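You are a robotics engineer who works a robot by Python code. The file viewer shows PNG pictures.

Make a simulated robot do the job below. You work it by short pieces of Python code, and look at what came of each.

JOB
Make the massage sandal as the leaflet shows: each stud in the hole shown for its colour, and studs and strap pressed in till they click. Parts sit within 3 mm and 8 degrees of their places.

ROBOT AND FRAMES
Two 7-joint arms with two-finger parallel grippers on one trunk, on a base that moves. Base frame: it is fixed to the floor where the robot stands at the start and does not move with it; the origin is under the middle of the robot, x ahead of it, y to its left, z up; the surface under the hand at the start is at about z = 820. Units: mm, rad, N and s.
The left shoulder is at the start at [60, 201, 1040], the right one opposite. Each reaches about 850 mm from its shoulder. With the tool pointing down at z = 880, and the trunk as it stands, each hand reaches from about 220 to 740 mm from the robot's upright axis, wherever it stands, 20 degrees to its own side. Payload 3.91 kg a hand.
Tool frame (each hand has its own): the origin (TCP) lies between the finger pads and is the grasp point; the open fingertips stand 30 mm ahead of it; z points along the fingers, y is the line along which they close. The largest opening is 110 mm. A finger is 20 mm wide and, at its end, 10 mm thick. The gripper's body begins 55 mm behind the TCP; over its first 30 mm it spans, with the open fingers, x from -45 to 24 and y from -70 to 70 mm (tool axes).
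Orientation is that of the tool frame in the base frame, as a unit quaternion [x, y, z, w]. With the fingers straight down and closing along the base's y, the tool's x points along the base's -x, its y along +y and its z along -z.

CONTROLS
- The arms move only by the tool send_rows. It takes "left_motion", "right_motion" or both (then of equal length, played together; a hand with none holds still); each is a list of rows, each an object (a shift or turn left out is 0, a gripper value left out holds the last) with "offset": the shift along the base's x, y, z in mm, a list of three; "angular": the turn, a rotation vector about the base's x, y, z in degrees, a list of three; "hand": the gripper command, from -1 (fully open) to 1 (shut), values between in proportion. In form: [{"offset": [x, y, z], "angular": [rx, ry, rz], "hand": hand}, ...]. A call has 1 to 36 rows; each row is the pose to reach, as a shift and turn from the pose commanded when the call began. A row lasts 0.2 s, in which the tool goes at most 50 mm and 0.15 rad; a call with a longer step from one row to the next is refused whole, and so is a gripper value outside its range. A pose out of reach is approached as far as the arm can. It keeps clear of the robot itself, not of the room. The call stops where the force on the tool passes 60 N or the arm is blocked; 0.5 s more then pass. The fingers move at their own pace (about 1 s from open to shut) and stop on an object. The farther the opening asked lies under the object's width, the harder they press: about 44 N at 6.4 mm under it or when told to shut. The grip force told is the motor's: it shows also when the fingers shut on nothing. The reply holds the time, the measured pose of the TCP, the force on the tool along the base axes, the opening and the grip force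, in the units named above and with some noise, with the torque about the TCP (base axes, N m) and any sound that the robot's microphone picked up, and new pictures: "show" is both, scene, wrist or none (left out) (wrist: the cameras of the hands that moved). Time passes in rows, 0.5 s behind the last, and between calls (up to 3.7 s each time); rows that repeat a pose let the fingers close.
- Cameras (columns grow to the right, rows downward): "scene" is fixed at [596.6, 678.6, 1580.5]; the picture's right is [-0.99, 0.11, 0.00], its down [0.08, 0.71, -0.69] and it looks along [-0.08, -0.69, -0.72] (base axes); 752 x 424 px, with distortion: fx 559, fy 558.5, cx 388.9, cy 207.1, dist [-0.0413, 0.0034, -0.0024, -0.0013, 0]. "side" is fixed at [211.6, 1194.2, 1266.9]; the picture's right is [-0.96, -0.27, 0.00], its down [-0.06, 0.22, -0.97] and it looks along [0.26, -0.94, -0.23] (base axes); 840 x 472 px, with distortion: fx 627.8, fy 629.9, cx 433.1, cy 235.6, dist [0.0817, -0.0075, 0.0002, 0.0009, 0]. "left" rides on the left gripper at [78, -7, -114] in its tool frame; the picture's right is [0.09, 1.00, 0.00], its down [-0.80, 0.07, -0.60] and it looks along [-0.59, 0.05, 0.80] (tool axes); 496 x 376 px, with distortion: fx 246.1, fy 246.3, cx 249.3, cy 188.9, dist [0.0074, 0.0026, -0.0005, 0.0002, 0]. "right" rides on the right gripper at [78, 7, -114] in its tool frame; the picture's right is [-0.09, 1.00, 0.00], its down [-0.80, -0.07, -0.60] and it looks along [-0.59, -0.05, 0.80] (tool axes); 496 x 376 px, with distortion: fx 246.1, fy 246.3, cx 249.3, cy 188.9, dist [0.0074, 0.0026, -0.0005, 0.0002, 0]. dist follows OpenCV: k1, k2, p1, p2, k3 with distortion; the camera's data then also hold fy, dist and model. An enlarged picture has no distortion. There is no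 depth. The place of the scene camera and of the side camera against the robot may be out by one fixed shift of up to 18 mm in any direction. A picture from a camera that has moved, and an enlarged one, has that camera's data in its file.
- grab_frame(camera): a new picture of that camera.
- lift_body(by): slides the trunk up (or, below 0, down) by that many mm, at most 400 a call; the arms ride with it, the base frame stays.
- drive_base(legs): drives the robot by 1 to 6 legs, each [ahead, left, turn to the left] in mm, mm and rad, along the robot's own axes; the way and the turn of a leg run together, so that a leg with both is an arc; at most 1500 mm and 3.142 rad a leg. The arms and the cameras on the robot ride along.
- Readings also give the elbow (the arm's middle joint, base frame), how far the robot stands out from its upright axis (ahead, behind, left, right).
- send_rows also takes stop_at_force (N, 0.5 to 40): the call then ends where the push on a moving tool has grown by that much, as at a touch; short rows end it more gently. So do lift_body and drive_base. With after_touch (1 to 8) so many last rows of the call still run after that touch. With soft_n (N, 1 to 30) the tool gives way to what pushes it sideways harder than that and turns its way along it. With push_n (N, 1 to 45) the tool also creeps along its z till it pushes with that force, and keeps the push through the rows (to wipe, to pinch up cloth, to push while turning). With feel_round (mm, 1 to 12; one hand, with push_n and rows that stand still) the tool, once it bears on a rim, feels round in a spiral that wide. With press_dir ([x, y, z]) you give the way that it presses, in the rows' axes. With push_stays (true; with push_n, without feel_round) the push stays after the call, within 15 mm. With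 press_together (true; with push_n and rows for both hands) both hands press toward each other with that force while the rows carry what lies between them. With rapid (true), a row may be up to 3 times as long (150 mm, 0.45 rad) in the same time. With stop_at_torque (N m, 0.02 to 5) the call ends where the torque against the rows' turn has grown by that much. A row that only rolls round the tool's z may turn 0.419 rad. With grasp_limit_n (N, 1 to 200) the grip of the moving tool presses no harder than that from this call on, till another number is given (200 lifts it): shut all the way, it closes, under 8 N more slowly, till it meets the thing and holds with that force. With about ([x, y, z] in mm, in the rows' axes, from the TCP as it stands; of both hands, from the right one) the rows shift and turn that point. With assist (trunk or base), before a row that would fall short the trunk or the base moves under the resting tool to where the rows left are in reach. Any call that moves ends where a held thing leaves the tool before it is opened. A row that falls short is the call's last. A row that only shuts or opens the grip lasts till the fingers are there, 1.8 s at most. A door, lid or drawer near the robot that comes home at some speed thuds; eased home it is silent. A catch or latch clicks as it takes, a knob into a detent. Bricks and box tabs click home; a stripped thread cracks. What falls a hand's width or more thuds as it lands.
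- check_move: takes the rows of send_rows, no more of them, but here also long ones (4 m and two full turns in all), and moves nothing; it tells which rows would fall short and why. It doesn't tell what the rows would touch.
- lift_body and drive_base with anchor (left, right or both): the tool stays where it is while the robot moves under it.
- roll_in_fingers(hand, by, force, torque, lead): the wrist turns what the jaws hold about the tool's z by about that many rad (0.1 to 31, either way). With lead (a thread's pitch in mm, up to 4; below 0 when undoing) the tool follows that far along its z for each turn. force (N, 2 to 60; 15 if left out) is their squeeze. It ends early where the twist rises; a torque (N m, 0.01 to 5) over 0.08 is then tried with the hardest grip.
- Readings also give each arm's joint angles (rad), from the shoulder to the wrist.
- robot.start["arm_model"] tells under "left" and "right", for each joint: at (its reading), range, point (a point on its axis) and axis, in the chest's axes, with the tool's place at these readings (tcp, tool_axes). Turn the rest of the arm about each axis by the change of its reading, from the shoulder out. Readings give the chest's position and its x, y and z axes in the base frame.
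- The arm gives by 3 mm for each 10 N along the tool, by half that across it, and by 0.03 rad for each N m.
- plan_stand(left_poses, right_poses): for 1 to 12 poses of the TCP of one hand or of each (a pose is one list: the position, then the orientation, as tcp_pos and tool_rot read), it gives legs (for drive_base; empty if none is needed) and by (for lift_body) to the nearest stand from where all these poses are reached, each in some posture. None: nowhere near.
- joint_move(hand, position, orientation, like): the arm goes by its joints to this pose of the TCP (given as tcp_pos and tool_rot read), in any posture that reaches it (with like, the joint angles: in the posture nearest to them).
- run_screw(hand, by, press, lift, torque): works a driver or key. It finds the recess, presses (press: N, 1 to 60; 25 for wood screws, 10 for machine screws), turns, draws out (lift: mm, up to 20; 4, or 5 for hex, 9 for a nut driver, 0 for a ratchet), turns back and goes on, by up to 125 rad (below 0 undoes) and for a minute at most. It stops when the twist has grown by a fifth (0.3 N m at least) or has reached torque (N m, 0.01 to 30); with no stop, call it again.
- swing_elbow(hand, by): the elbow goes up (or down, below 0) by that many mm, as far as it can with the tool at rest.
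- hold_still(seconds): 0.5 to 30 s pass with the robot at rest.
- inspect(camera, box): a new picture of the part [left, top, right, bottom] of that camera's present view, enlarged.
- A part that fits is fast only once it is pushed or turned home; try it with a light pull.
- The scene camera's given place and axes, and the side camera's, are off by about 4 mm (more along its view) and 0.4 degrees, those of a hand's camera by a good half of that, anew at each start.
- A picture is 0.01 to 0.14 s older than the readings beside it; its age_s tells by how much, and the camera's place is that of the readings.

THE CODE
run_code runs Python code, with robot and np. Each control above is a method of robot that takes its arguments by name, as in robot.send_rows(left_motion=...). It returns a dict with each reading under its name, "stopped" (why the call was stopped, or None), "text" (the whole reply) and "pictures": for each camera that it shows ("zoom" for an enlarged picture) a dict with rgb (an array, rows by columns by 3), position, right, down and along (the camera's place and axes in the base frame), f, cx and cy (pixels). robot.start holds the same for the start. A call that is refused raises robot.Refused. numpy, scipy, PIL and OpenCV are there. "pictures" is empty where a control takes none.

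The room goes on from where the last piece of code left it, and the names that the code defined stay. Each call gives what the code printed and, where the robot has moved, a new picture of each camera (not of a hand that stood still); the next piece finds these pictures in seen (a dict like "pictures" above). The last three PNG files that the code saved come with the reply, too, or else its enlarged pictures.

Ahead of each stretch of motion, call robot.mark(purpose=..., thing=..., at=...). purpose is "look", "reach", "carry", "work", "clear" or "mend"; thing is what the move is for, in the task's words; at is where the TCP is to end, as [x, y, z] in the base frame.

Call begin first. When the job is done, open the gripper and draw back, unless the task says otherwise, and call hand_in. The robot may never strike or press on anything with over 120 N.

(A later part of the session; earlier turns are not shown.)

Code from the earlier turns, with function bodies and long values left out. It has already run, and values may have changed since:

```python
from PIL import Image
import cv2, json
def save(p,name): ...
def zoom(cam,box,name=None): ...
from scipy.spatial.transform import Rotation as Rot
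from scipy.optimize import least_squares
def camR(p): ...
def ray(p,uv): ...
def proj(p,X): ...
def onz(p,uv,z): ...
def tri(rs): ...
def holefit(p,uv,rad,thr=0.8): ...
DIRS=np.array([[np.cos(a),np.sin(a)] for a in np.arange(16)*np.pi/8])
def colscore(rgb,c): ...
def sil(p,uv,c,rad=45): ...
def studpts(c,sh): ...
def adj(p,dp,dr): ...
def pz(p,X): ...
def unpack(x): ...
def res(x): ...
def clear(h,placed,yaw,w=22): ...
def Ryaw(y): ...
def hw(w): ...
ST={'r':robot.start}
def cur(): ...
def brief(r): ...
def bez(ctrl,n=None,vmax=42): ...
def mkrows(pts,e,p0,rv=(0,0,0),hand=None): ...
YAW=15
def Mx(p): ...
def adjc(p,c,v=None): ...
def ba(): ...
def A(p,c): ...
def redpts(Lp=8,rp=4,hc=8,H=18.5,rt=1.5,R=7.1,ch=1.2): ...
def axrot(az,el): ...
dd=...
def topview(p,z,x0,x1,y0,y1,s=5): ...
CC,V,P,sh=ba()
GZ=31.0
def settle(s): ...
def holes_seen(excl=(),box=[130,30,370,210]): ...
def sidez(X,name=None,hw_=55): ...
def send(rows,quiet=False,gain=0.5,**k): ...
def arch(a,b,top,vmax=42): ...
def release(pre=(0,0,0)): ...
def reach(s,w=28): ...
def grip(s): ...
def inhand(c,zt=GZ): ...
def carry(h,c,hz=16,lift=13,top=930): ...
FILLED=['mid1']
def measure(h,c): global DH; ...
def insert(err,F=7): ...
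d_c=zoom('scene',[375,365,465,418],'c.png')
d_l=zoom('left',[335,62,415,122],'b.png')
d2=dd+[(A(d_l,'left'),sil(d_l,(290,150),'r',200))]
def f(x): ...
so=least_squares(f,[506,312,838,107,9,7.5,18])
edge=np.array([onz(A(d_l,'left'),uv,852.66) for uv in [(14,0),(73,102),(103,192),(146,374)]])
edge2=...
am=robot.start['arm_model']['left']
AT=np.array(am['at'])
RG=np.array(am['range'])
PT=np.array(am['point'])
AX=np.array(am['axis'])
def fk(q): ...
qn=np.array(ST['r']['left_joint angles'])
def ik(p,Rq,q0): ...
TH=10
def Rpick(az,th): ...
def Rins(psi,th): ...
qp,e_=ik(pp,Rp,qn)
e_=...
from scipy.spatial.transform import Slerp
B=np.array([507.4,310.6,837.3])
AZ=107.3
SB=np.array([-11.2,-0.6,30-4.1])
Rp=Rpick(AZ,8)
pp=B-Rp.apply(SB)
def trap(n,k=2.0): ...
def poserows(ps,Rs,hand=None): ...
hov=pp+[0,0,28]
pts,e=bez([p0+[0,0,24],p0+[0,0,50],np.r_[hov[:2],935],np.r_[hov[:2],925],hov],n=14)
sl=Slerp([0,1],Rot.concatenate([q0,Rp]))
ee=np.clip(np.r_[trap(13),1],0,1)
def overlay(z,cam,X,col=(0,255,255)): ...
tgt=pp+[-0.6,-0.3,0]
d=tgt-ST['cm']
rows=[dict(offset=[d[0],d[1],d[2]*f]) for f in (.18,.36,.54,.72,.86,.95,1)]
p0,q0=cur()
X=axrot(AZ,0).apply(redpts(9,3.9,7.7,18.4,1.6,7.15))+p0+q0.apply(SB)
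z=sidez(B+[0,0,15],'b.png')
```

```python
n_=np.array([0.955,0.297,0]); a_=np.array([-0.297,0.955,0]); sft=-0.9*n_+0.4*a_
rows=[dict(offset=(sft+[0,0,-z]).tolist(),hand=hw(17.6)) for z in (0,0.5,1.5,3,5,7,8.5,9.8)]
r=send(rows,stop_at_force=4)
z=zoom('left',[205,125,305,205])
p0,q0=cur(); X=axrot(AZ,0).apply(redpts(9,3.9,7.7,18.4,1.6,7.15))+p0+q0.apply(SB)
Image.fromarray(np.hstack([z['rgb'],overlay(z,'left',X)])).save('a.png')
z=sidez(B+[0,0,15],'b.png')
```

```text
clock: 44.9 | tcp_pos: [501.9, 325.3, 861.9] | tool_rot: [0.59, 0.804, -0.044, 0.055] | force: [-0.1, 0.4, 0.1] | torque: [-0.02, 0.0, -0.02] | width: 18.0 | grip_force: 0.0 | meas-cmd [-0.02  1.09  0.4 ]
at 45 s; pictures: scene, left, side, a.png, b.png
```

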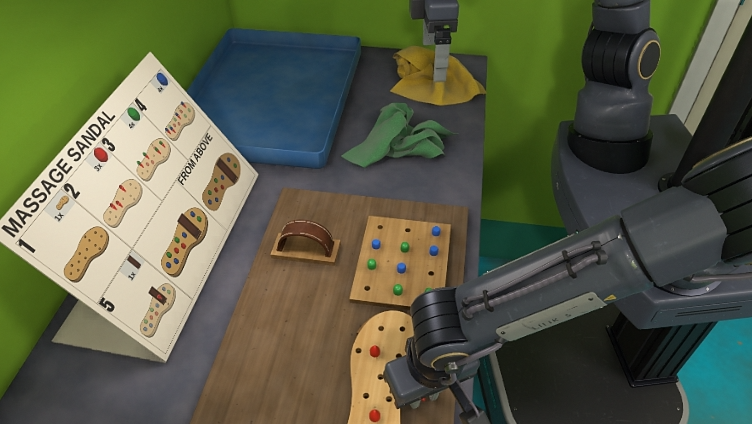

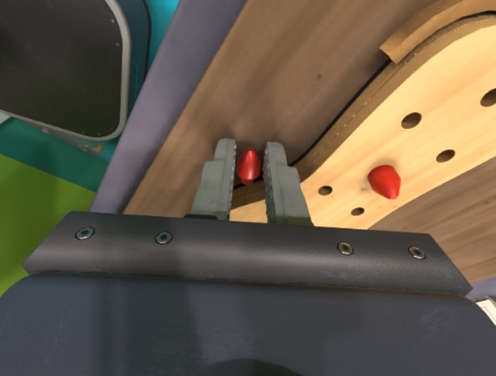

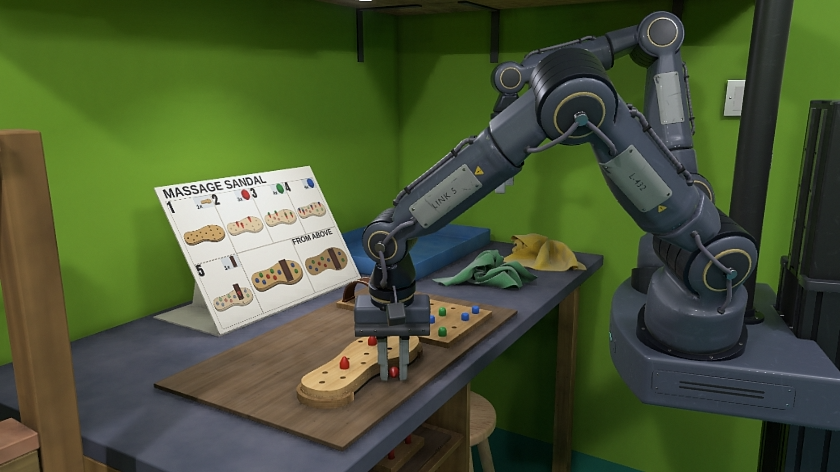

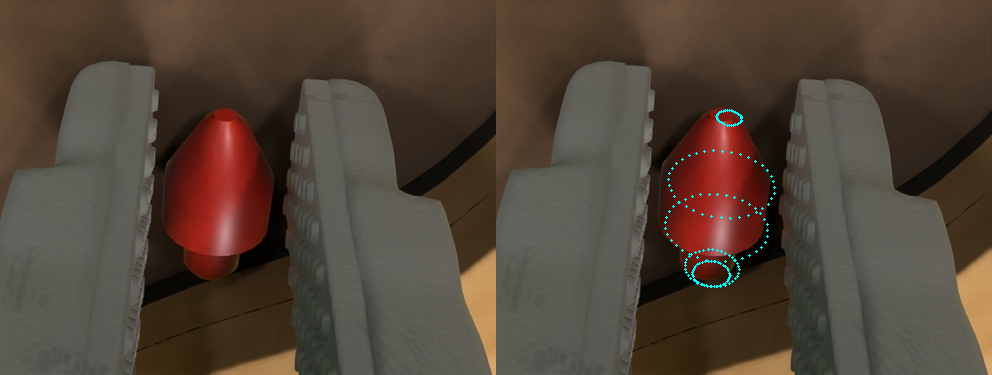

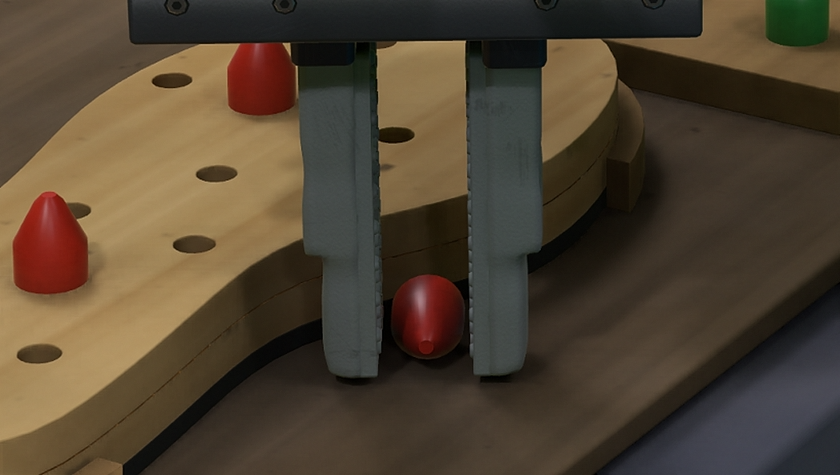

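```python
r=send([dict(hand=1.0)],grasp_limit_n=10)
k0=zoom('left',[205,125,305,205]); assert 13<r['left_width']<15.5
robot.mark(purpose='mend',thing='fallen red stud',at=(P['archR']-Rins(-27,11).apply(SB)).tolist())
r=send([dict(offset=(-n_*k+[0,0,z]).tolist()) for k,z in ((.5,2),(2,7),(4,15),(6,25),(7,33))])
k1=zoom('left',[205,125,305,205]); Image.fromarray(np.hstack([k0['rgb'],k1['rgb']])).save('a.png')
sidez(B+[0,0,25],'b.png')
p0,q0=cur(); qa=np.array(r['left_joint angles'])
Ri=Rins(-27,11); S1=P['archR']+[0.3,-0.6,18]
qb,e_=ik(S1+[0,0,25]-Ri.apply(SB),Ri,np.r_[qa[:4],1.9,1.3,.25]); print(qa,qb,e_)
S0=ST['cm']+q0.apply(SB)
uu=np.linspace(0,1,200); RR=Rot.concatenate([fk(qa+(qb-qa)*u)[1] for u in uu])
c0=(q0*RR[0].inv()).as_rotvec(); RR=Rot.concatenate([Rot.from_rotvec(c0*(1-u))*RR[i] for i,u in enumerate(uu)])
ang=np.r_[0,np.cumsum((RR[1:]*RR[:-1].inv()).magnitude())]; print('turn',ang[-1])
n=int(np.ceil(ang[-1]/0.135))+2; e=trap(n); sl=Slerp(ang/ang[-1],RR)
from math import comb
ctrl=np.array([S0,S0+[0,0,40],S0+[10,0,40],S1+[0,0,35],S1+[0,0,10]])
Ss=[sum(comb(4,i)*t**i*(1-t)**(4-i)*ctrl[i] for i in range(5)) for t in e]+[S1+[0,0,4],S1+[0,0,1],S1]
Rs=[sl(min(t,1)) for t in e]+[Ri]*3
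ps=[s-Rq.apply(SB) for s,Rq in zip(Ss,Rs)]
body=np.array([[x,y,z] for x in(-45,24) for y in(-70,70) for z in(-55,-85)]+[[100,y,z] for y in(-30,20) for z in(-100,-135)]+[[x,y,-205] for x in(-45,45) for y in(-50,50)])
for p,Rq in list(zip(ps,Rs))[::3]: print(p,Rq.apply([0,0,1]),round((p+Rq.apply(body))[:,2].min()),(Rq*q0.inv()).as_rotvec(degrees=True))
rows=poserows(ps,Rs); print(len(rows),robot.check_move(left_motion=rows)['text'])
```

```text
clock: 46.1 | tcp_pos: [502.4, 325.4, 862.2] | tool_rot: [0.59, 0.804, -0.045, 0.055] | force: [0.0, -1.0, -0.1] | mean force: [-0.12, 0.08, -0.05] | torque: [0.02, 0.02, 0.02] | width: 13.7 | grip_force: 12.4 | meas-cmd [0.49 0.64 0.5 ]
clock: 47.6 | tcp_pos: [494.6, 325.1, 897.8] | tool_rot: [0.59, 0.804, -0.045, 0.054] | force: [-0.8, 0.7, 0.5] | torque: [-0.04, 0.0, -0.04] | width: 13.7 | grip_force: 11.7 | meas-cmd [-0.87  2.1   2.85]
[ 0.44  0.59  0.23  1.59 -0.41  0.92 -1.28] [0.7  0.7  0.01 1.9  1.81 1.03 0.23] 0.001311945507058219
turn 3.7474865931157724
[494.82 324.46 897.96] [ 0.03 -0.16 -0.99] 947 [-1.3   0.72  2.08]
[493.45 327.09 908.37] [-0.01 -0.33 -0.95] 940 [-11.3    7.07  18.74]
[493.24 328.99 916.01] [-0.01 -0.5  -0.87] 927 [-21.78  15.41  37.44]
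[495.06 330.27 920.36] [ 0.04 -0.65 -0.76] 914 [-31.63  24.92  55.94]
[499.14 331.37 922.14] [ 0.12 -0.76 -0.64] 903 [-41.04  35.57  74.05]
[505.27 332.62 921.79] [ 0.25 -0.82 -0.52] 882 [-50.27  47.39  91.55]
[512.75 334.14 919.48] [ 0.4  -0.82 -0.41] 866 [-59.6   60.51 108.13]
[520.46 335.78 915.2 ] [ 0.55 -0.77 -0.31] 857 [-69.42  75.1  123.31]
[526.84 337.05 908.8 ] [ 0.71 -0.67 -0.24] 855 [  77.87  -88.71 -132.24]
[530.06 337.13 900.07] [ 0.84 -0.51 -0.2 ] 860 [  70.28  -83.15 -110.34]
[530.07 336.71 890.59] [ 0.87 -0.45 -0.19] 857 [  68.    -81.18 -102.97]
33 every row is in reach
at 48 s; pictures: scene, left, side, a.png, b.png
```

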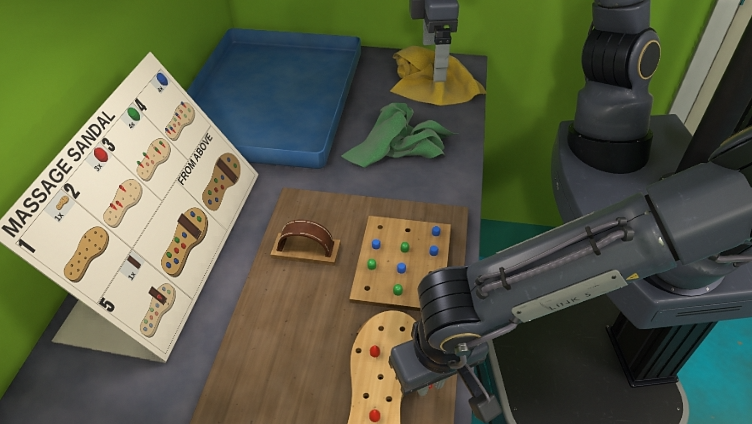

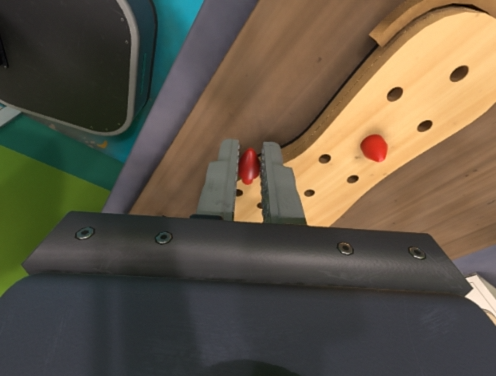

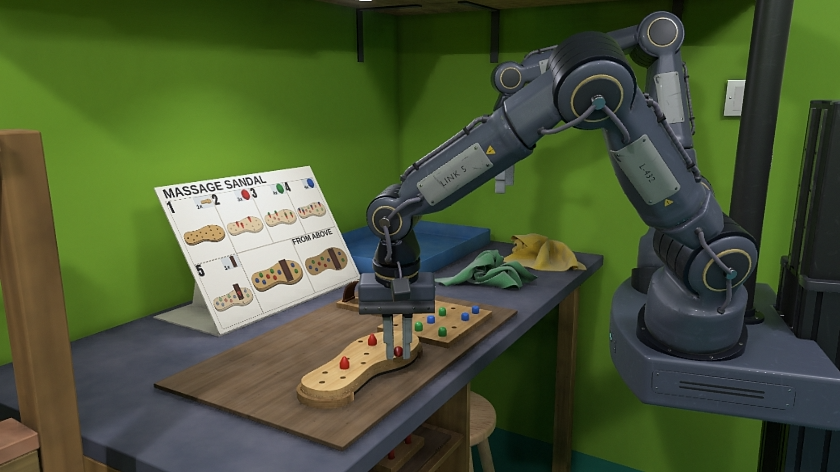

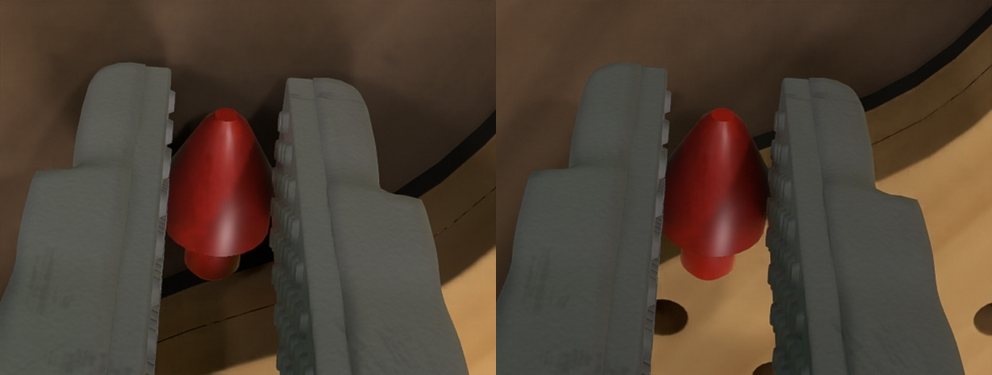

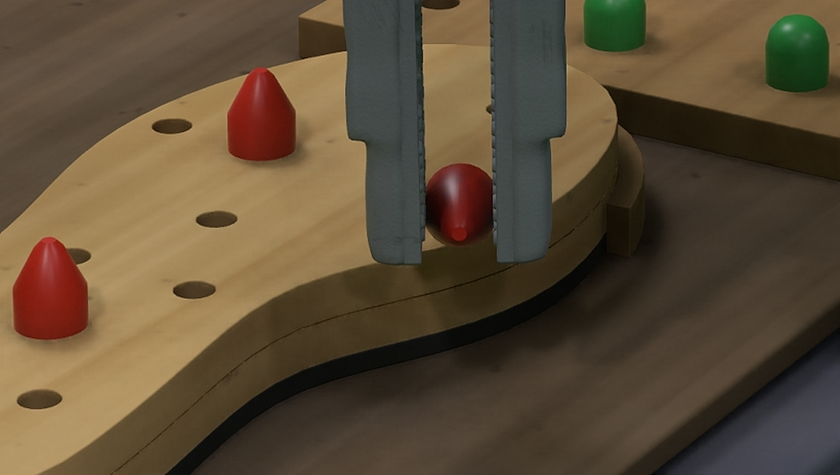

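```python
def unwrap(rows):
    prev=np.zeros(3)
    for d in rows:
        v=np.array(d['angular']); nv=np.linalg.norm(v)
        if nv>90:
            w=v*(nv-360)/nv
            if np.linalg.norm(w-prev)<np.linalg.norm(v-prev): v=w
        d['angular']=v.tolist(); prev=v
    return rows
ctrl=np.array([S0,S0+[0,0,40],S0+[10,0,50],S1+[0,0,55],S1+[0,0,12]])
Ss=[sum(comb(4,i)*t**i*(1-t)**(4-i)*ctrl[i] for i in range(5)) for t in e]+[S1+[0,0,5],S1+[0,0,1.5],S1]
ps=[s-Rq.apply(SB) for s,Rq in zip(Ss,Rs)]
for p,Rq in list(zip(ps,Rs))[15::3]:
    b=p+Rq.apply(body); print(b[b[:,2].argmin()])
rows=unwrap(poserows(ps,Rs)); t=robot.check_move(left_motion=rows)['text']; print(t); assert 'every row' in t
r=send(rows); print(ps[-1],r['left_joint angles'],(Ri*cur()[1].inv()).as_rotvec(degrees=True))
k2=zoom('left',[205,135,305,215],'a.png'); k2w=zoom('left',[130,60,370,240])
ks=sidez(P['archR']+[0,0,15],'b.png',62); kc=zoom('scene',[350,365,450,424],'c.png')
```

```text
[500.43 423.86 891.35]
[474.97 409.22 876.85]
[455.12 383.5  868.03]
[443.65 350.45 864.6 ]
[441.41 314.56 864.66]
[506.09 427.49 857.91]
every row is in reach
clock: 55.0 | tcp_pos: [531.8, 335.3, 884.1] | tool_rot: [0.748, -0.184, 0.619, 0.152] | force: [0.1, 0.2, -0.2] | torque: [-0.03, 0.0, 0.0] | width: 13.7 | grip_force: 11.9 | meas-cmd [ 1.73 -1.41 -2.49]
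[530.07 336.71 886.59] [0.953, 0.803, 0.309, 1.868, 1.717, 0.876, 0.141] [0.08 0.2  0.62]
at 55 s; pictures: scene, left, side, a.png, b.png, c.png
```

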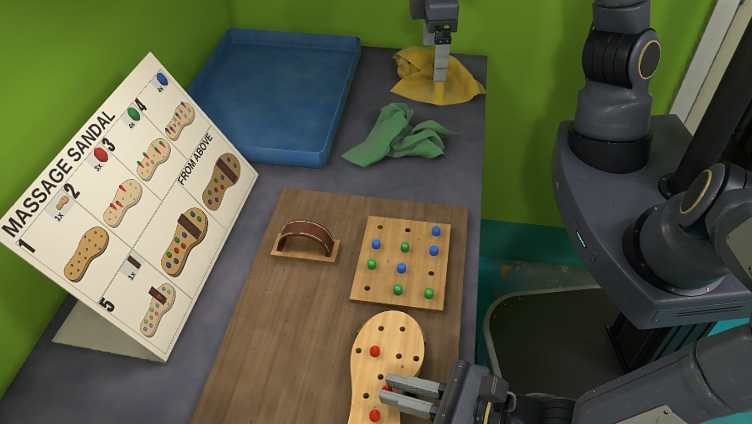

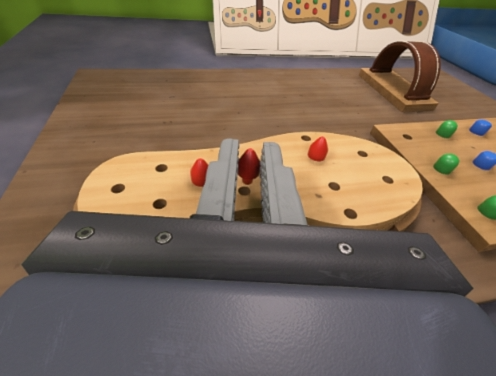

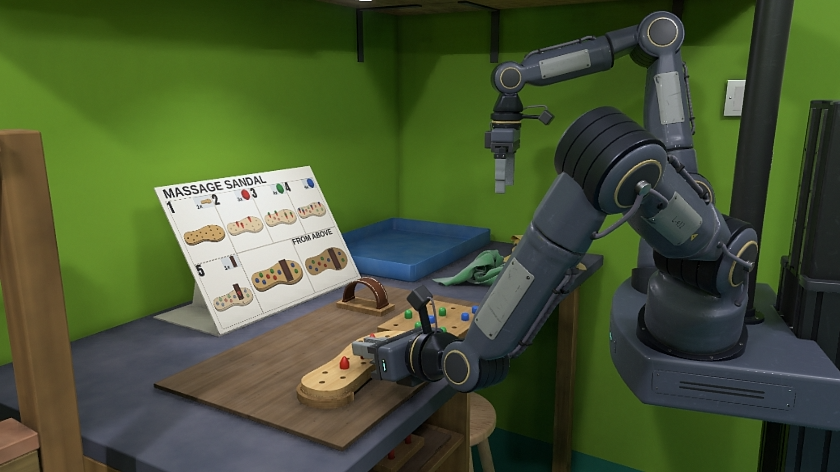

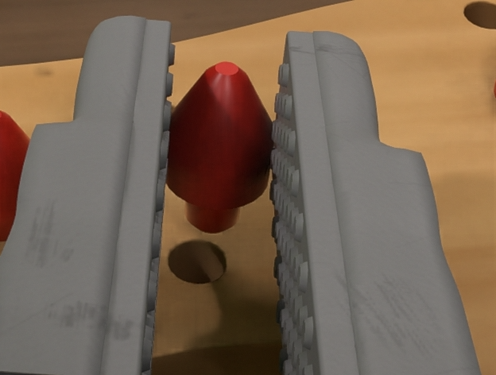

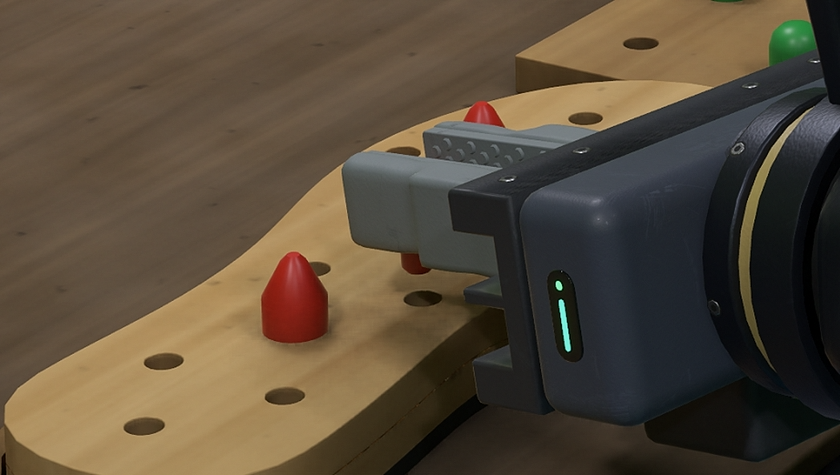

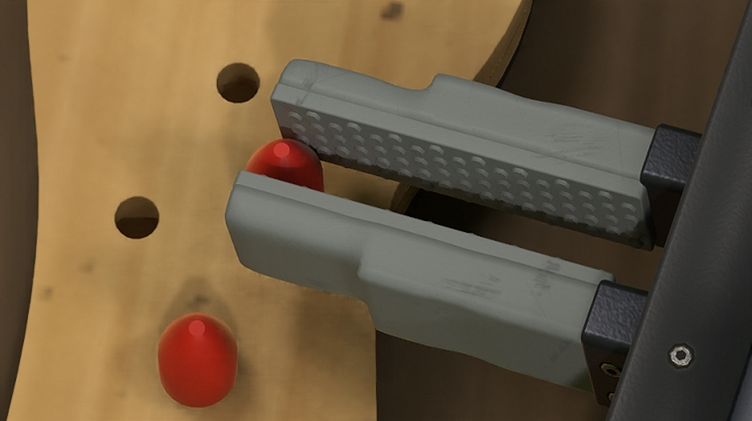

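```python
pw,psd,pc=A(k2,'left'),A(ks,'side'),A(kc,'scene')
H=P['archR']
hw_=holefit(k2,(197,261),40,0.75)[0]; hs=holefit(ks,(422,298),26)[0]; print(hw_,hs)
hw_=np.array([197,261.])
ow=H-onz(pw,hw_,H[2]); os_=H-onz(psd,hs,H[2])
oc=np.mean([P['mid2']-onz(pc,holefit(kc,(238,83),30)[0],H[2]),P['archL']-onz(pc,holefit(kc,(136,217),30)[0],H[2])],axis=0); print(ow,os_,oc)
def sray(p,uv,o): a,b=ray(p,uv); return a+o,b
pin,rs=tri([sray(pw,(212,215),ow),sray(psd,(417.5,269.5),os_)]); tip,rs2=tri([sray(pw,(226,68),ow),sray(pc,(282,150),oc)])
print('pin-hole',pin-H,rs,'tip-hole',tip-H,rs2)
p0,q0=cur(); print('model base',p0+q0.apply(SB)+ow-H)
v3strap=zoom('left',[345,30,455,118],'a.png'); zoom('left',[205,0,445,60],'b.png')
```

```text
[203.74 268.03] [425.75 298.45]
[-2.76  0.32  0.  ] [1.03 0.67 0.  ] [0.47 0.65 0.  ]
pin-hole [ 3.38 -3.7   5.16] [np.float64(0.007216736923272962), np.float64(0.0072167369232939114)] tip-hole [ 3.01 -3.   32.98] [np.float64(0.15565860593160852), np.float64(0.15565860593161196)]
model base [-0.79 -1.94 15.59]
at 55 s; pictures: a.png, b.png
```

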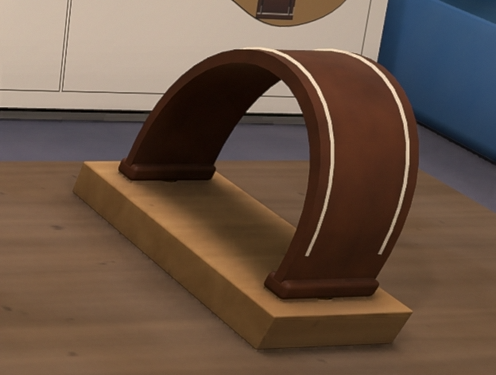

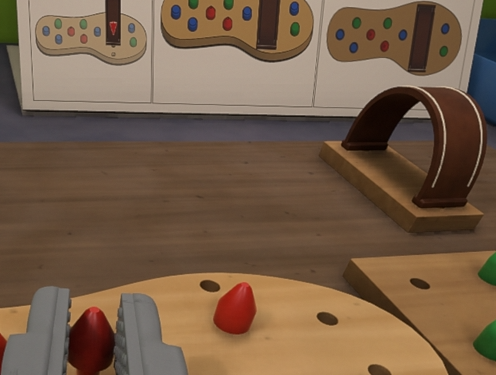

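```python
r=send([dict(offset=[-1.2,1.5,-1]),dict(offset=[-1.9,2.3,-2]),dict(offset=[-1.9,2.3,-2.6]),dict(offset=[-1.9,2.3,-3])])
k2=zoom('left',[215,150,285,210],'a.png'); ks=sidez(P['archR']+[0,0,15],'b.png',62); kc=zoom('scene',[350,365,450,424],'c.png')
```

```text
clock: 55.9 | tcp_pos: [528.8, 336.6, 883.4] | tool_rot: [0.748, -0.185, 0.619, 0.152] | force: [0.5, 0.4, 0.0] | torque: [0.04, -0.03, -0.02] | width: 13.7 | grip_force: 12.0 | meas-cmd [-0.23 -1.71  1.05]
at 56 s; pictures: scene, side, a.png, b.png, c.png
```

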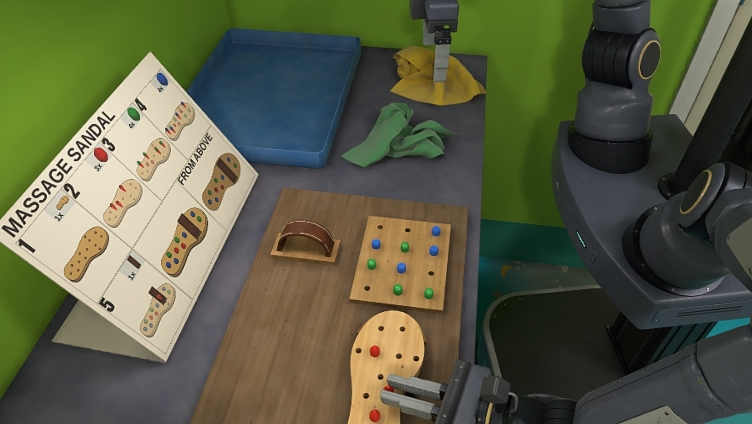

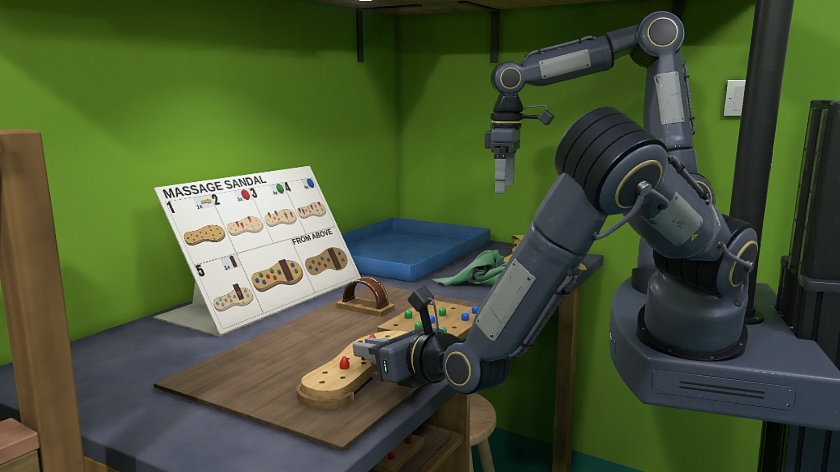

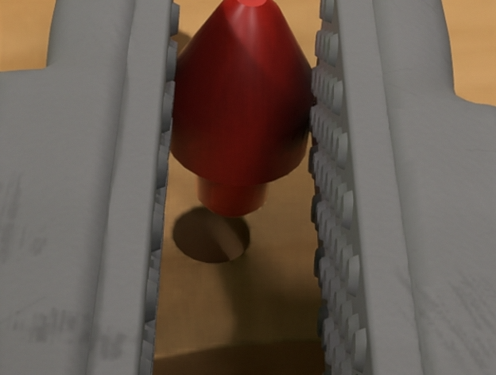

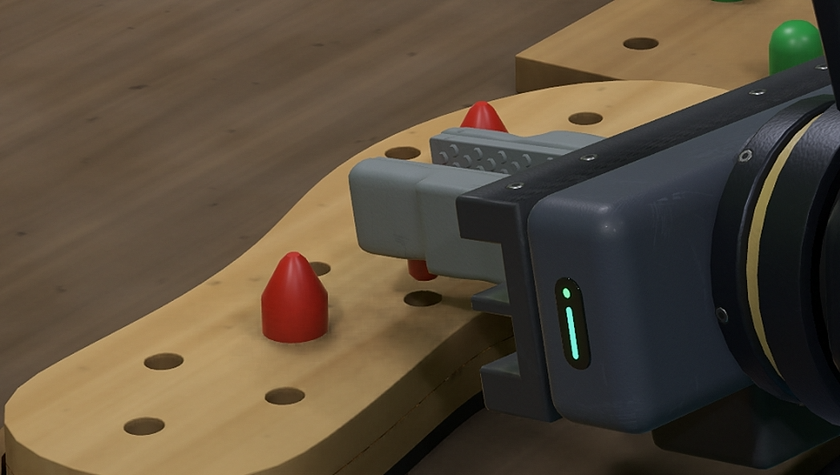

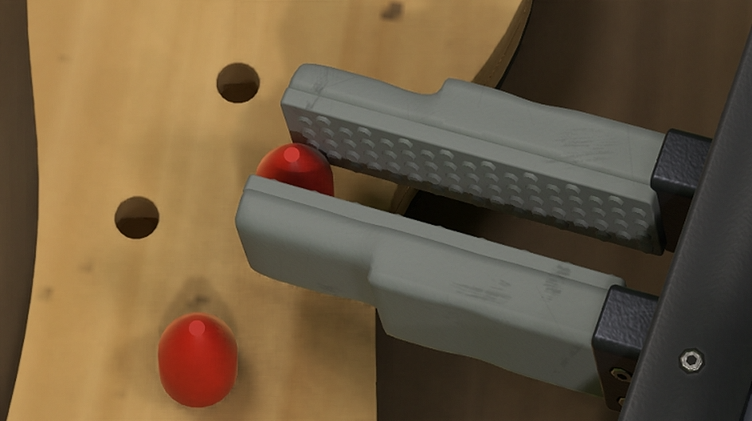

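```python
pw,psd,pc=A(k2,'left'),A(ks,'side'),A(kc,'scene')
ow=H-onz(pw,(211.5,234),H[2]); os_=H-onz(psd,(422.5,298),H[2]); print(ow,os_)
pin,rs=tri([sray(pw,(231.5,193),ow),sray(psd,(424.5,275.5),os_)]); tip,rs2=tri([sray(pw,(251,-2),ow),sray(pc,(291.5,154),oc)])
print('pin-hole',pin-H,rs,'tip-hole',tip-H,rs2)
e1=-(pin-H)[:2]; e2=-((tip-H)[:2]-[1.2,-0.6]); ee_=(e1+e2)/2; print(e1,e2)
assert np.linalg.norm(ee_)<3
r=send([dict(offset=[ee_[0],ee_[1],-z]) for z in (0.5,1.5,3,4.5,6,8,10,12,13.5)],stop_at_force=4)
k2=zoom('left',[205,135,305,215],'a.png'); ks=sidez(P['archR']+[-40,20,0],'b.png',80)
```

```text
[-0.44 -1.54  0.  ] [0.22 0.7  0.  ]
pin-hole [ 0.6  -2.48  4.63] [np.float64(0.2877799568457138), np.float64(0.2877799568458012)] tip-hole [ 1.26 -2.53 31.6 ] [np.float64(0.009979529011147398), np.float64(0.009979529011061979)]
[-0.6   2.48] [-0.06  1.93]
clock: 58.0 | tcp_pos: [527.0, 338.9, 871.0] | tool_rot: [0.747, -0.183, 0.621, 0.15] | force: [1.6, 0.9, 2.3] | torque: [0.02, -0.1, 0.05] | width: 13.7 | grip_force: 12.1 | heard: snap | meas-cmd [-1.59 -0.76  1.63]
at 58 s; pictures: scene, left, side, a.png, b.png
```

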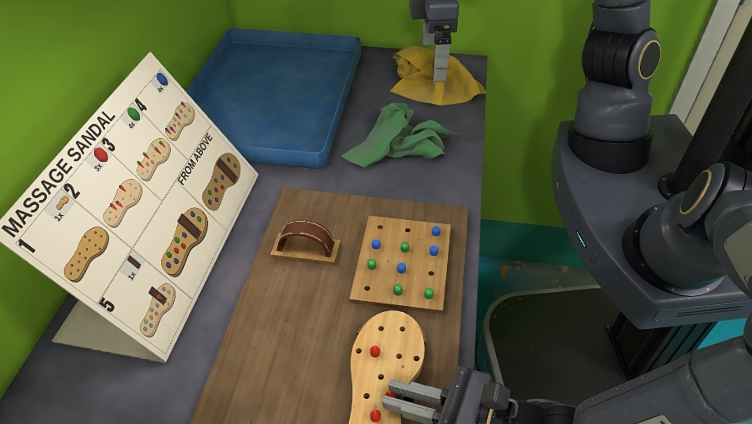

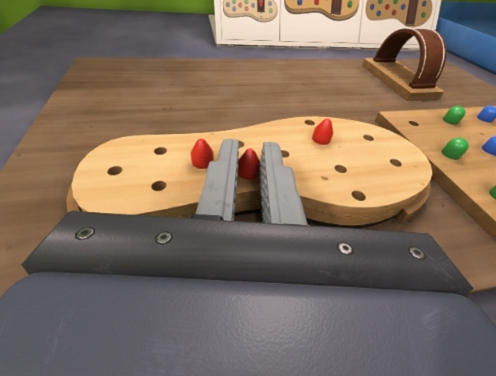

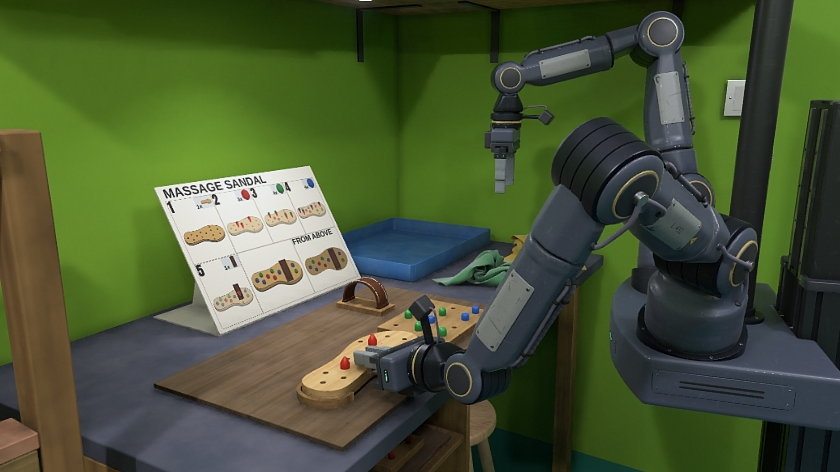

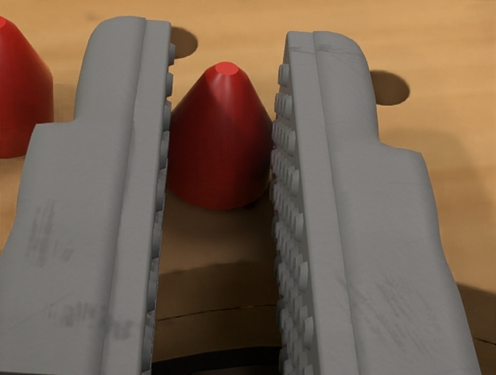

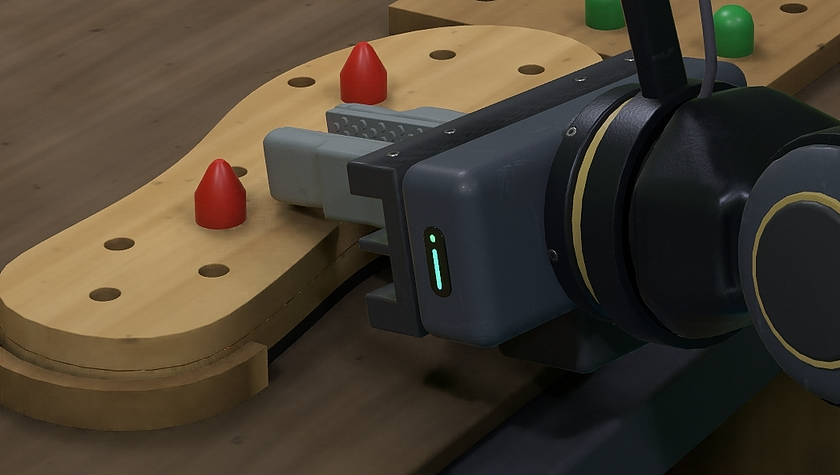

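```python
FILLED.append('archR')
release((0,0,1.5))
THING='green stud'
p0=ST['cm'].copy(); q0=cur()[1]; qa=np.array(ST['r']['left_joint angles'])
tgt=P['g30']+[0,0,GZ+.6]; Rt=Ryaw(YAW)
robot.mark(purpose='reach',thing=THING,at=tgt.tolist())
qb,e_=ik(tgt+[0,0,40],Rt,np.array([0.,.6,.1,1.7,-.5,.9,.7])); print(qb,e_)
RR=Rot.concatenate([fk(qa+(qb-qa)*u)[1] for u in uu]); c0=(q0*RR[0].inv()).as_rotvec(); RR=Rot.concatenate([Rot.from_rotvec(c0*(1-u))*RR[i] for i,u in enumerate(uu)])
ang=np.r_[0,np.cumsum((RR[1:]*RR[:-1].inv()).magnitude())]; print('turn',ang[-1],(Rt*q0.inv()).magnitude())
n=int(np.ceil(ang[-1]/0.14))+2; e=trap(n); sl=Slerp(ang/ang[-1],RR)
ctrl=np.array([p0+[0,0,26],p0+[0,0,90],p0+[-30,-60,85],tgt+[0,0,100],tgt+[0,0,36]])
ps=[p0+[0,0,4],p0+[0,0,13],p0+[0,0,26]]+[sum(comb(4,i)*t**i*(1-t)**(4-i)*ctrl[i] for i in range(5)) for t in e]+[tgt+[0,0,z] for z in (27,20)]
Rs=[q0]*3+[sl(min(t,1)) for t in e]+[Rt]*2
for p,Rq in list(zip(ps,Rs))[2::2]:
    b=p+Rq.apply(body); print(p,b[b[:,2].argmin()],p+Rq.apply([0,0,30]))
rows=unwrap(poserows(ps,Rs))
for d in rows[4:]: d['hand']=hw(28)
t=robot.check_move(left_motion=rows)['text']; print(t); assert 'every row' in t
r=send(rows); print(ps[-1],r['left_joint angles'],(Rt*cur()[1].inv()).as_rotvec(degrees=True))
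z=zoom('side',[285,320,435,415],'a.png'); z=zoom('scene',[320,305,460,424],'b.png')
```

```text
clock: 58.9 | tcp_pos: [527.4, 338.8, 871.2] | tool_rot: [0.75, -0.183, 0.617, 0.152] | force: [-0.3, 0.5, 0.9] | torque: [0.0, -0.01, 0.05] | width: 20.7 | grip_force: 0.1 | meas-cmd [-0.39 -0.48 -0.49]
[-0.07  0.62  0.14  1.75 -0.54  0.92  0.81] 0.00032911117593126027
turn 2.6825996036487854 2.5753386687126354
[527.6  339.04 897.44] [504.38 429.99 863.7 ] [553.7  325.42 891.68]
[527.16 338.14 909.25] [436.49 317.63 873.1 ] [551.45 321.52 903.42]
[523.96 330.96 927.63] [432.68 336.77 887.82] [543.58 309.29 920.92]
[518.25 316.95 940.39] [432.84 348.77 899.88] [532.28 291.86 931.83]
[510.77 296.92 948.76] [437.03 352.51 911.07] [518.88 270.34 937.47]
[502.24 272.14 953.53] [444.75 347.52 922.48] [504.76 246.12 938.82]
[493.37 244.38 955.02] [454.96 334.11 934.44] [491.3  220.86 936.5 ]
[484.87 215.85 953.11] [466.23 313.62 946.45] [479.77 196.48 930.77]
[477.45 189.27 947.24] [477.   288.53 957.16] [471.26 175.2  921.48]
[471.82 167.81 936.38] [485.85 262.51 964.41] [466.65 159.55 908.  ]
[468.67 155.11 919.06] [491.81 240.39 965.34] [466.52 152.53 889.25]
[468.25 153.32 907.4 ] [493.6  232.58 962.4 ] [468.25 153.32 877.4 ]
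[468.25 153.32 891.4 ] [529.83  97.36 946.4 ] [468.25 153.32 861.4 ]
every row is in reach
clock: 65.2 | tcp_pos: [468.7, 152.2, 890.3] | tool_rot: [-0.129, 0.992, -0.003, -0.004] | force: [-0.2, -0.4, 0.0] | torque: [-0.02, 0.02, -0.01] | width: 27.4 | grip_force: 0.0 | meas-cmd [ 0.45 -1.12 -1.1 ]
[468.25 153.32 891.4 ] [-0.169, 0.653, -0.019, 1.759, -0.447, 0.84, 0.733] [ 0.4  -0.41  0.18]
at 65 s; pictures: scene, left, side, a.png, b.png
```

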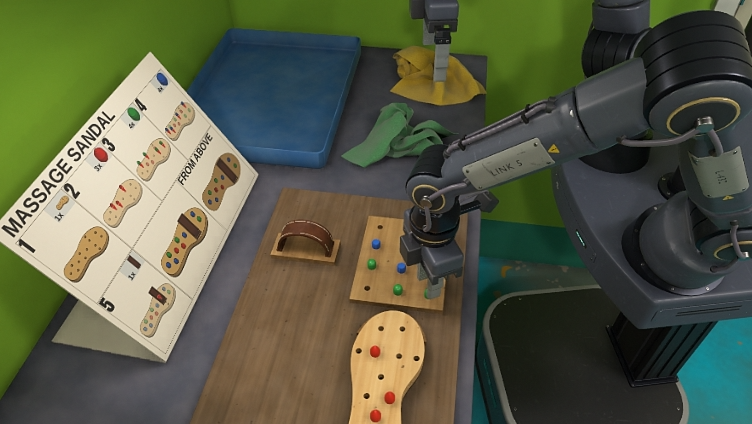

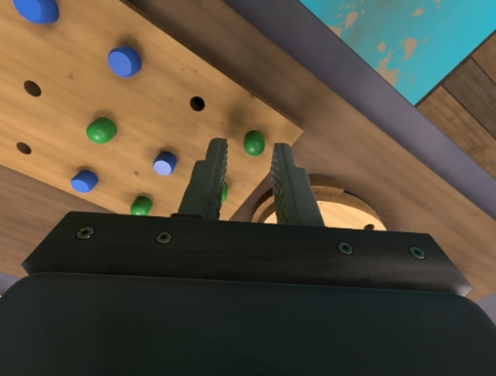

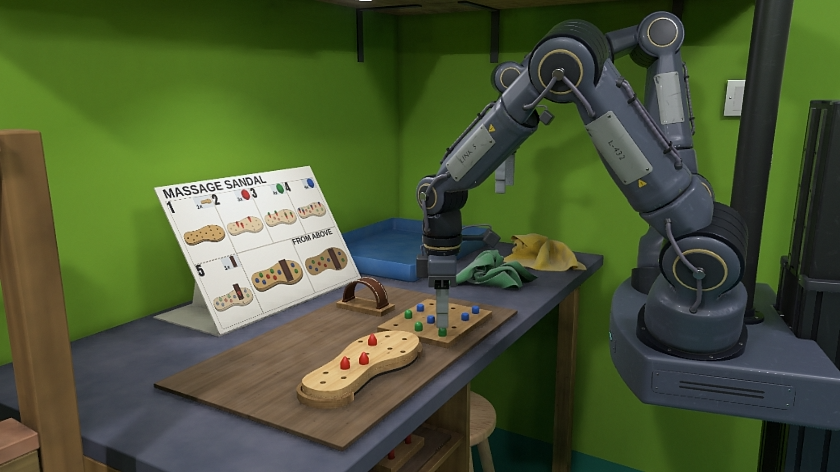

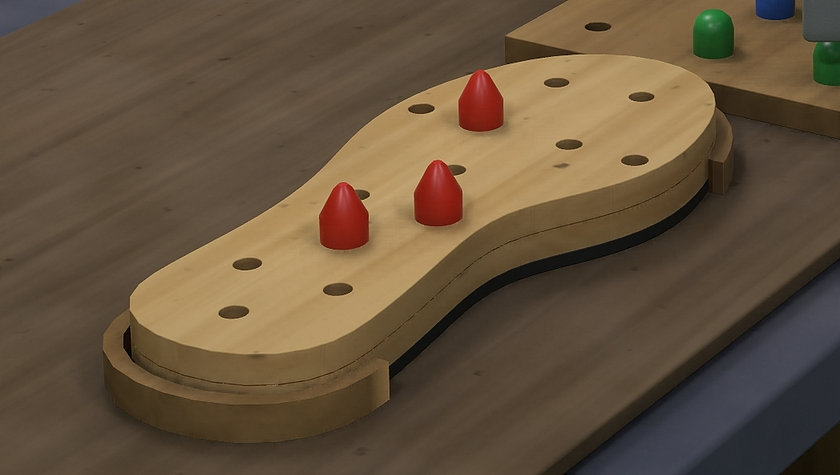

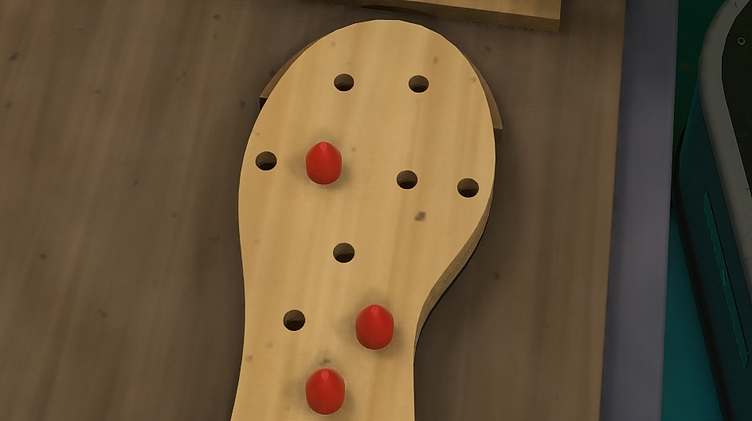

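```python
DH=np.array([-1.1,-0.5,0]); GZ=31.5
def carry(h,c,hz=16,lift=13,top=930):
    x,fu,z=inhand(c,ST['zt']); print('in hand',x,fu,'zt',ST['zt']); ST['x']=x; assert abs(x)<4
    p0=ST['cm'].copy(); q0=cur()[1]; seat=P[h]+DH-q0.apply([x,-0.6,ST['zt']]); tgt=seat+[0,0,hz]
    robot.mark(purpose='carry',thing=THING,at=seat.tolist())
    pts,e=arch(p0+[0,0,lift],tgt+[0,0,12],top,40)
    rows=[dict(offset=[0,0,lift*f]) for f in (.2,.6,1)]+mkrows(pts,e,p0)+[dict(offset=(tgt-p0+[0,0,z]).tolist()) for z in (6,2,0)]
    r=send(rows); print('aim',tgt); assert not r['stopped']
    ST['tr']=cur()[0]-tgt
def measure(h,c):
    global DH
    x,fu,z=inhand(c,ST['zt']); print('in hand',x,fu)
    o,z2=holes_seen(FILLED+[h]); print({k:v[:2] for k,v in o.items()})
    o=[v for v in o.values() if np.linalg.norm(v-DH)<3.5]; dh=np.median(o,axis=0)
    p0,q0=cur(); base=p0+q0.apply([x,-0.6,ST['zt']]); err=P[h]+dh-base; print('dh',dh,'err wrist',err)
    DH=0.5*(DH+dh)
    Image.fromarray(np.hstack([z['rgb'],z2['rgb']])).save('a.png')
    s=sidez(P[h]+[0,0,10],'b.png'); ps_=A(s,'side')
    v=P[h]-ps_['position']; el=np.array([-v[1],v[0],0])/np.linalg.norm(v[:2])
    try:
        hc=holefit(s,pz(ps_,P[h]+DH)[0],30,0.72)[0]; hl=(onz(ps_,hc,P[h][2])-P[h])@el
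        u,w=np.round(pz(ps_,base-[0,0,8])[0]).astype(int)
        sc=colscore(s['rgb'][w-2:w+3,u-35:u+36],c).mean(0); fg=np.median(sc[28:43]); 
        m=sc>(fg+min(sc[:4].mean(),sc[-4:].mean()))/2; xs=np.nonzero(m)[0]
        pl=(onz(ps_,(u-35+(xs.min()+xs.max())/2,w),base[2]-8)-P[h])@el
        wd=(xs.max()-xs.min()+1)*np.linalg.norm(v)/ps_['f']
        print('side: hole',round(hl,2),'(exp',round(DH@el,2),') pin',round(pl,2),'width',round(wd,1),'err',round(hl-pl,2),'wrist',round(err@el,2))
        if 6.5<wd<9.2 and abs(hl-pl-err@el)<1.8: err=err+0.5*el*(hl-pl-err@el)
    except Exception as ex: print('side failed',ex)
    err=err+0.25*ST['tr']*[1,1,0]; print('use',err)
    return err
def insert(err,F=9):
    p0=cur()[0]; robot.mark(purpose='work',thing=THING,at=(p0+err).tolist())
    D=-err[2]-0.5*ST['tr'][2]
    zs=[D-14,D-12,D-10,D-8,D-5,D-2,D+.5,D+2.5,D+4]
    rows=[dict(offset=[float(err[0]),float(err[1]),-float(z)]) for z in zs]
    r=send(rows,stop_at_force=F); ok='snap' in r['text'] or 'click' in r['text']
    print('seat z',p0[2]+err[2],'snapped',ok); return ok
q0=cur()[1]; rv=(Ryaw(YAW)*q0.inv()).as_rotvec(degrees=True)*0.8
d=P['g30']+[0,0,GZ+.3]-ST['cm']
r=send([dict(offset=[d[0],d[1],d[2]*f],angular=rv.tolist()) for f in (.35,.75,.95,1)])
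grip('g30'); carry('heelL','g'); err=measure('heelL','g')
```

```text
clock: 66.4 | tcp_pos: [468.2, 154.2, 870.2] | tool_rot: [-0.129, 0.992, 0.002, 0.002] | force: [-0.7, -0.2, -0.4] | torque: [-0.02, -0.02, 0.01] | width: 27.4 | grip_force: 0.0 | meas-cmd [-0.05  0.88 -1.4 ]
clock: 68.0 | tcp_pos: [467.7, 151.9, 871.7] | tool_rot: [-0.129, 0.992, 0.001, 0.0] | force: [-0.5, 0.8, -1.0] | torque: [0.04, 0.01, 0.01] | width: 14.4 | grip_force: 7.0 | meas-cmd [-0.55 -1.42  0.1 ]
in hand 0.044519350437573976 [5.23 2.54 1.2  1.55] zt 31.90392368429707
clock: 71.9 | tcp_pos: [592.2, 375.2, 900.9] | tool_rot: [-0.129, 0.992, 0.001, -0.001] | force: [-0.5, -0.6, 0.3] | torque: [0.01, 0.0, 0.0] | width: 14.4 | grip_force: 6.4 | meas-cmd [-0.22  0.98  0.34]
aim [592.42 374.22 900.56]
in hand 0.7493023826479936 [ 6.21 -2.13  0.96  7.06]
{'heelR': array([-1.78, -1.41]), 'archL': array([-1.79, -0.9 ])}
dh [-1.78 -1.15  0.  ] err wrist [  0.28  -1.45 -16.34]
side: hole -1.3 (exp -1.66 ) pin -0.59 width 6.9 err -0.71 wrist -0.38
use [  0.08  -1.27 -16.34]
at 72 s; pictures: scene, left, side, a.png, b.png
```

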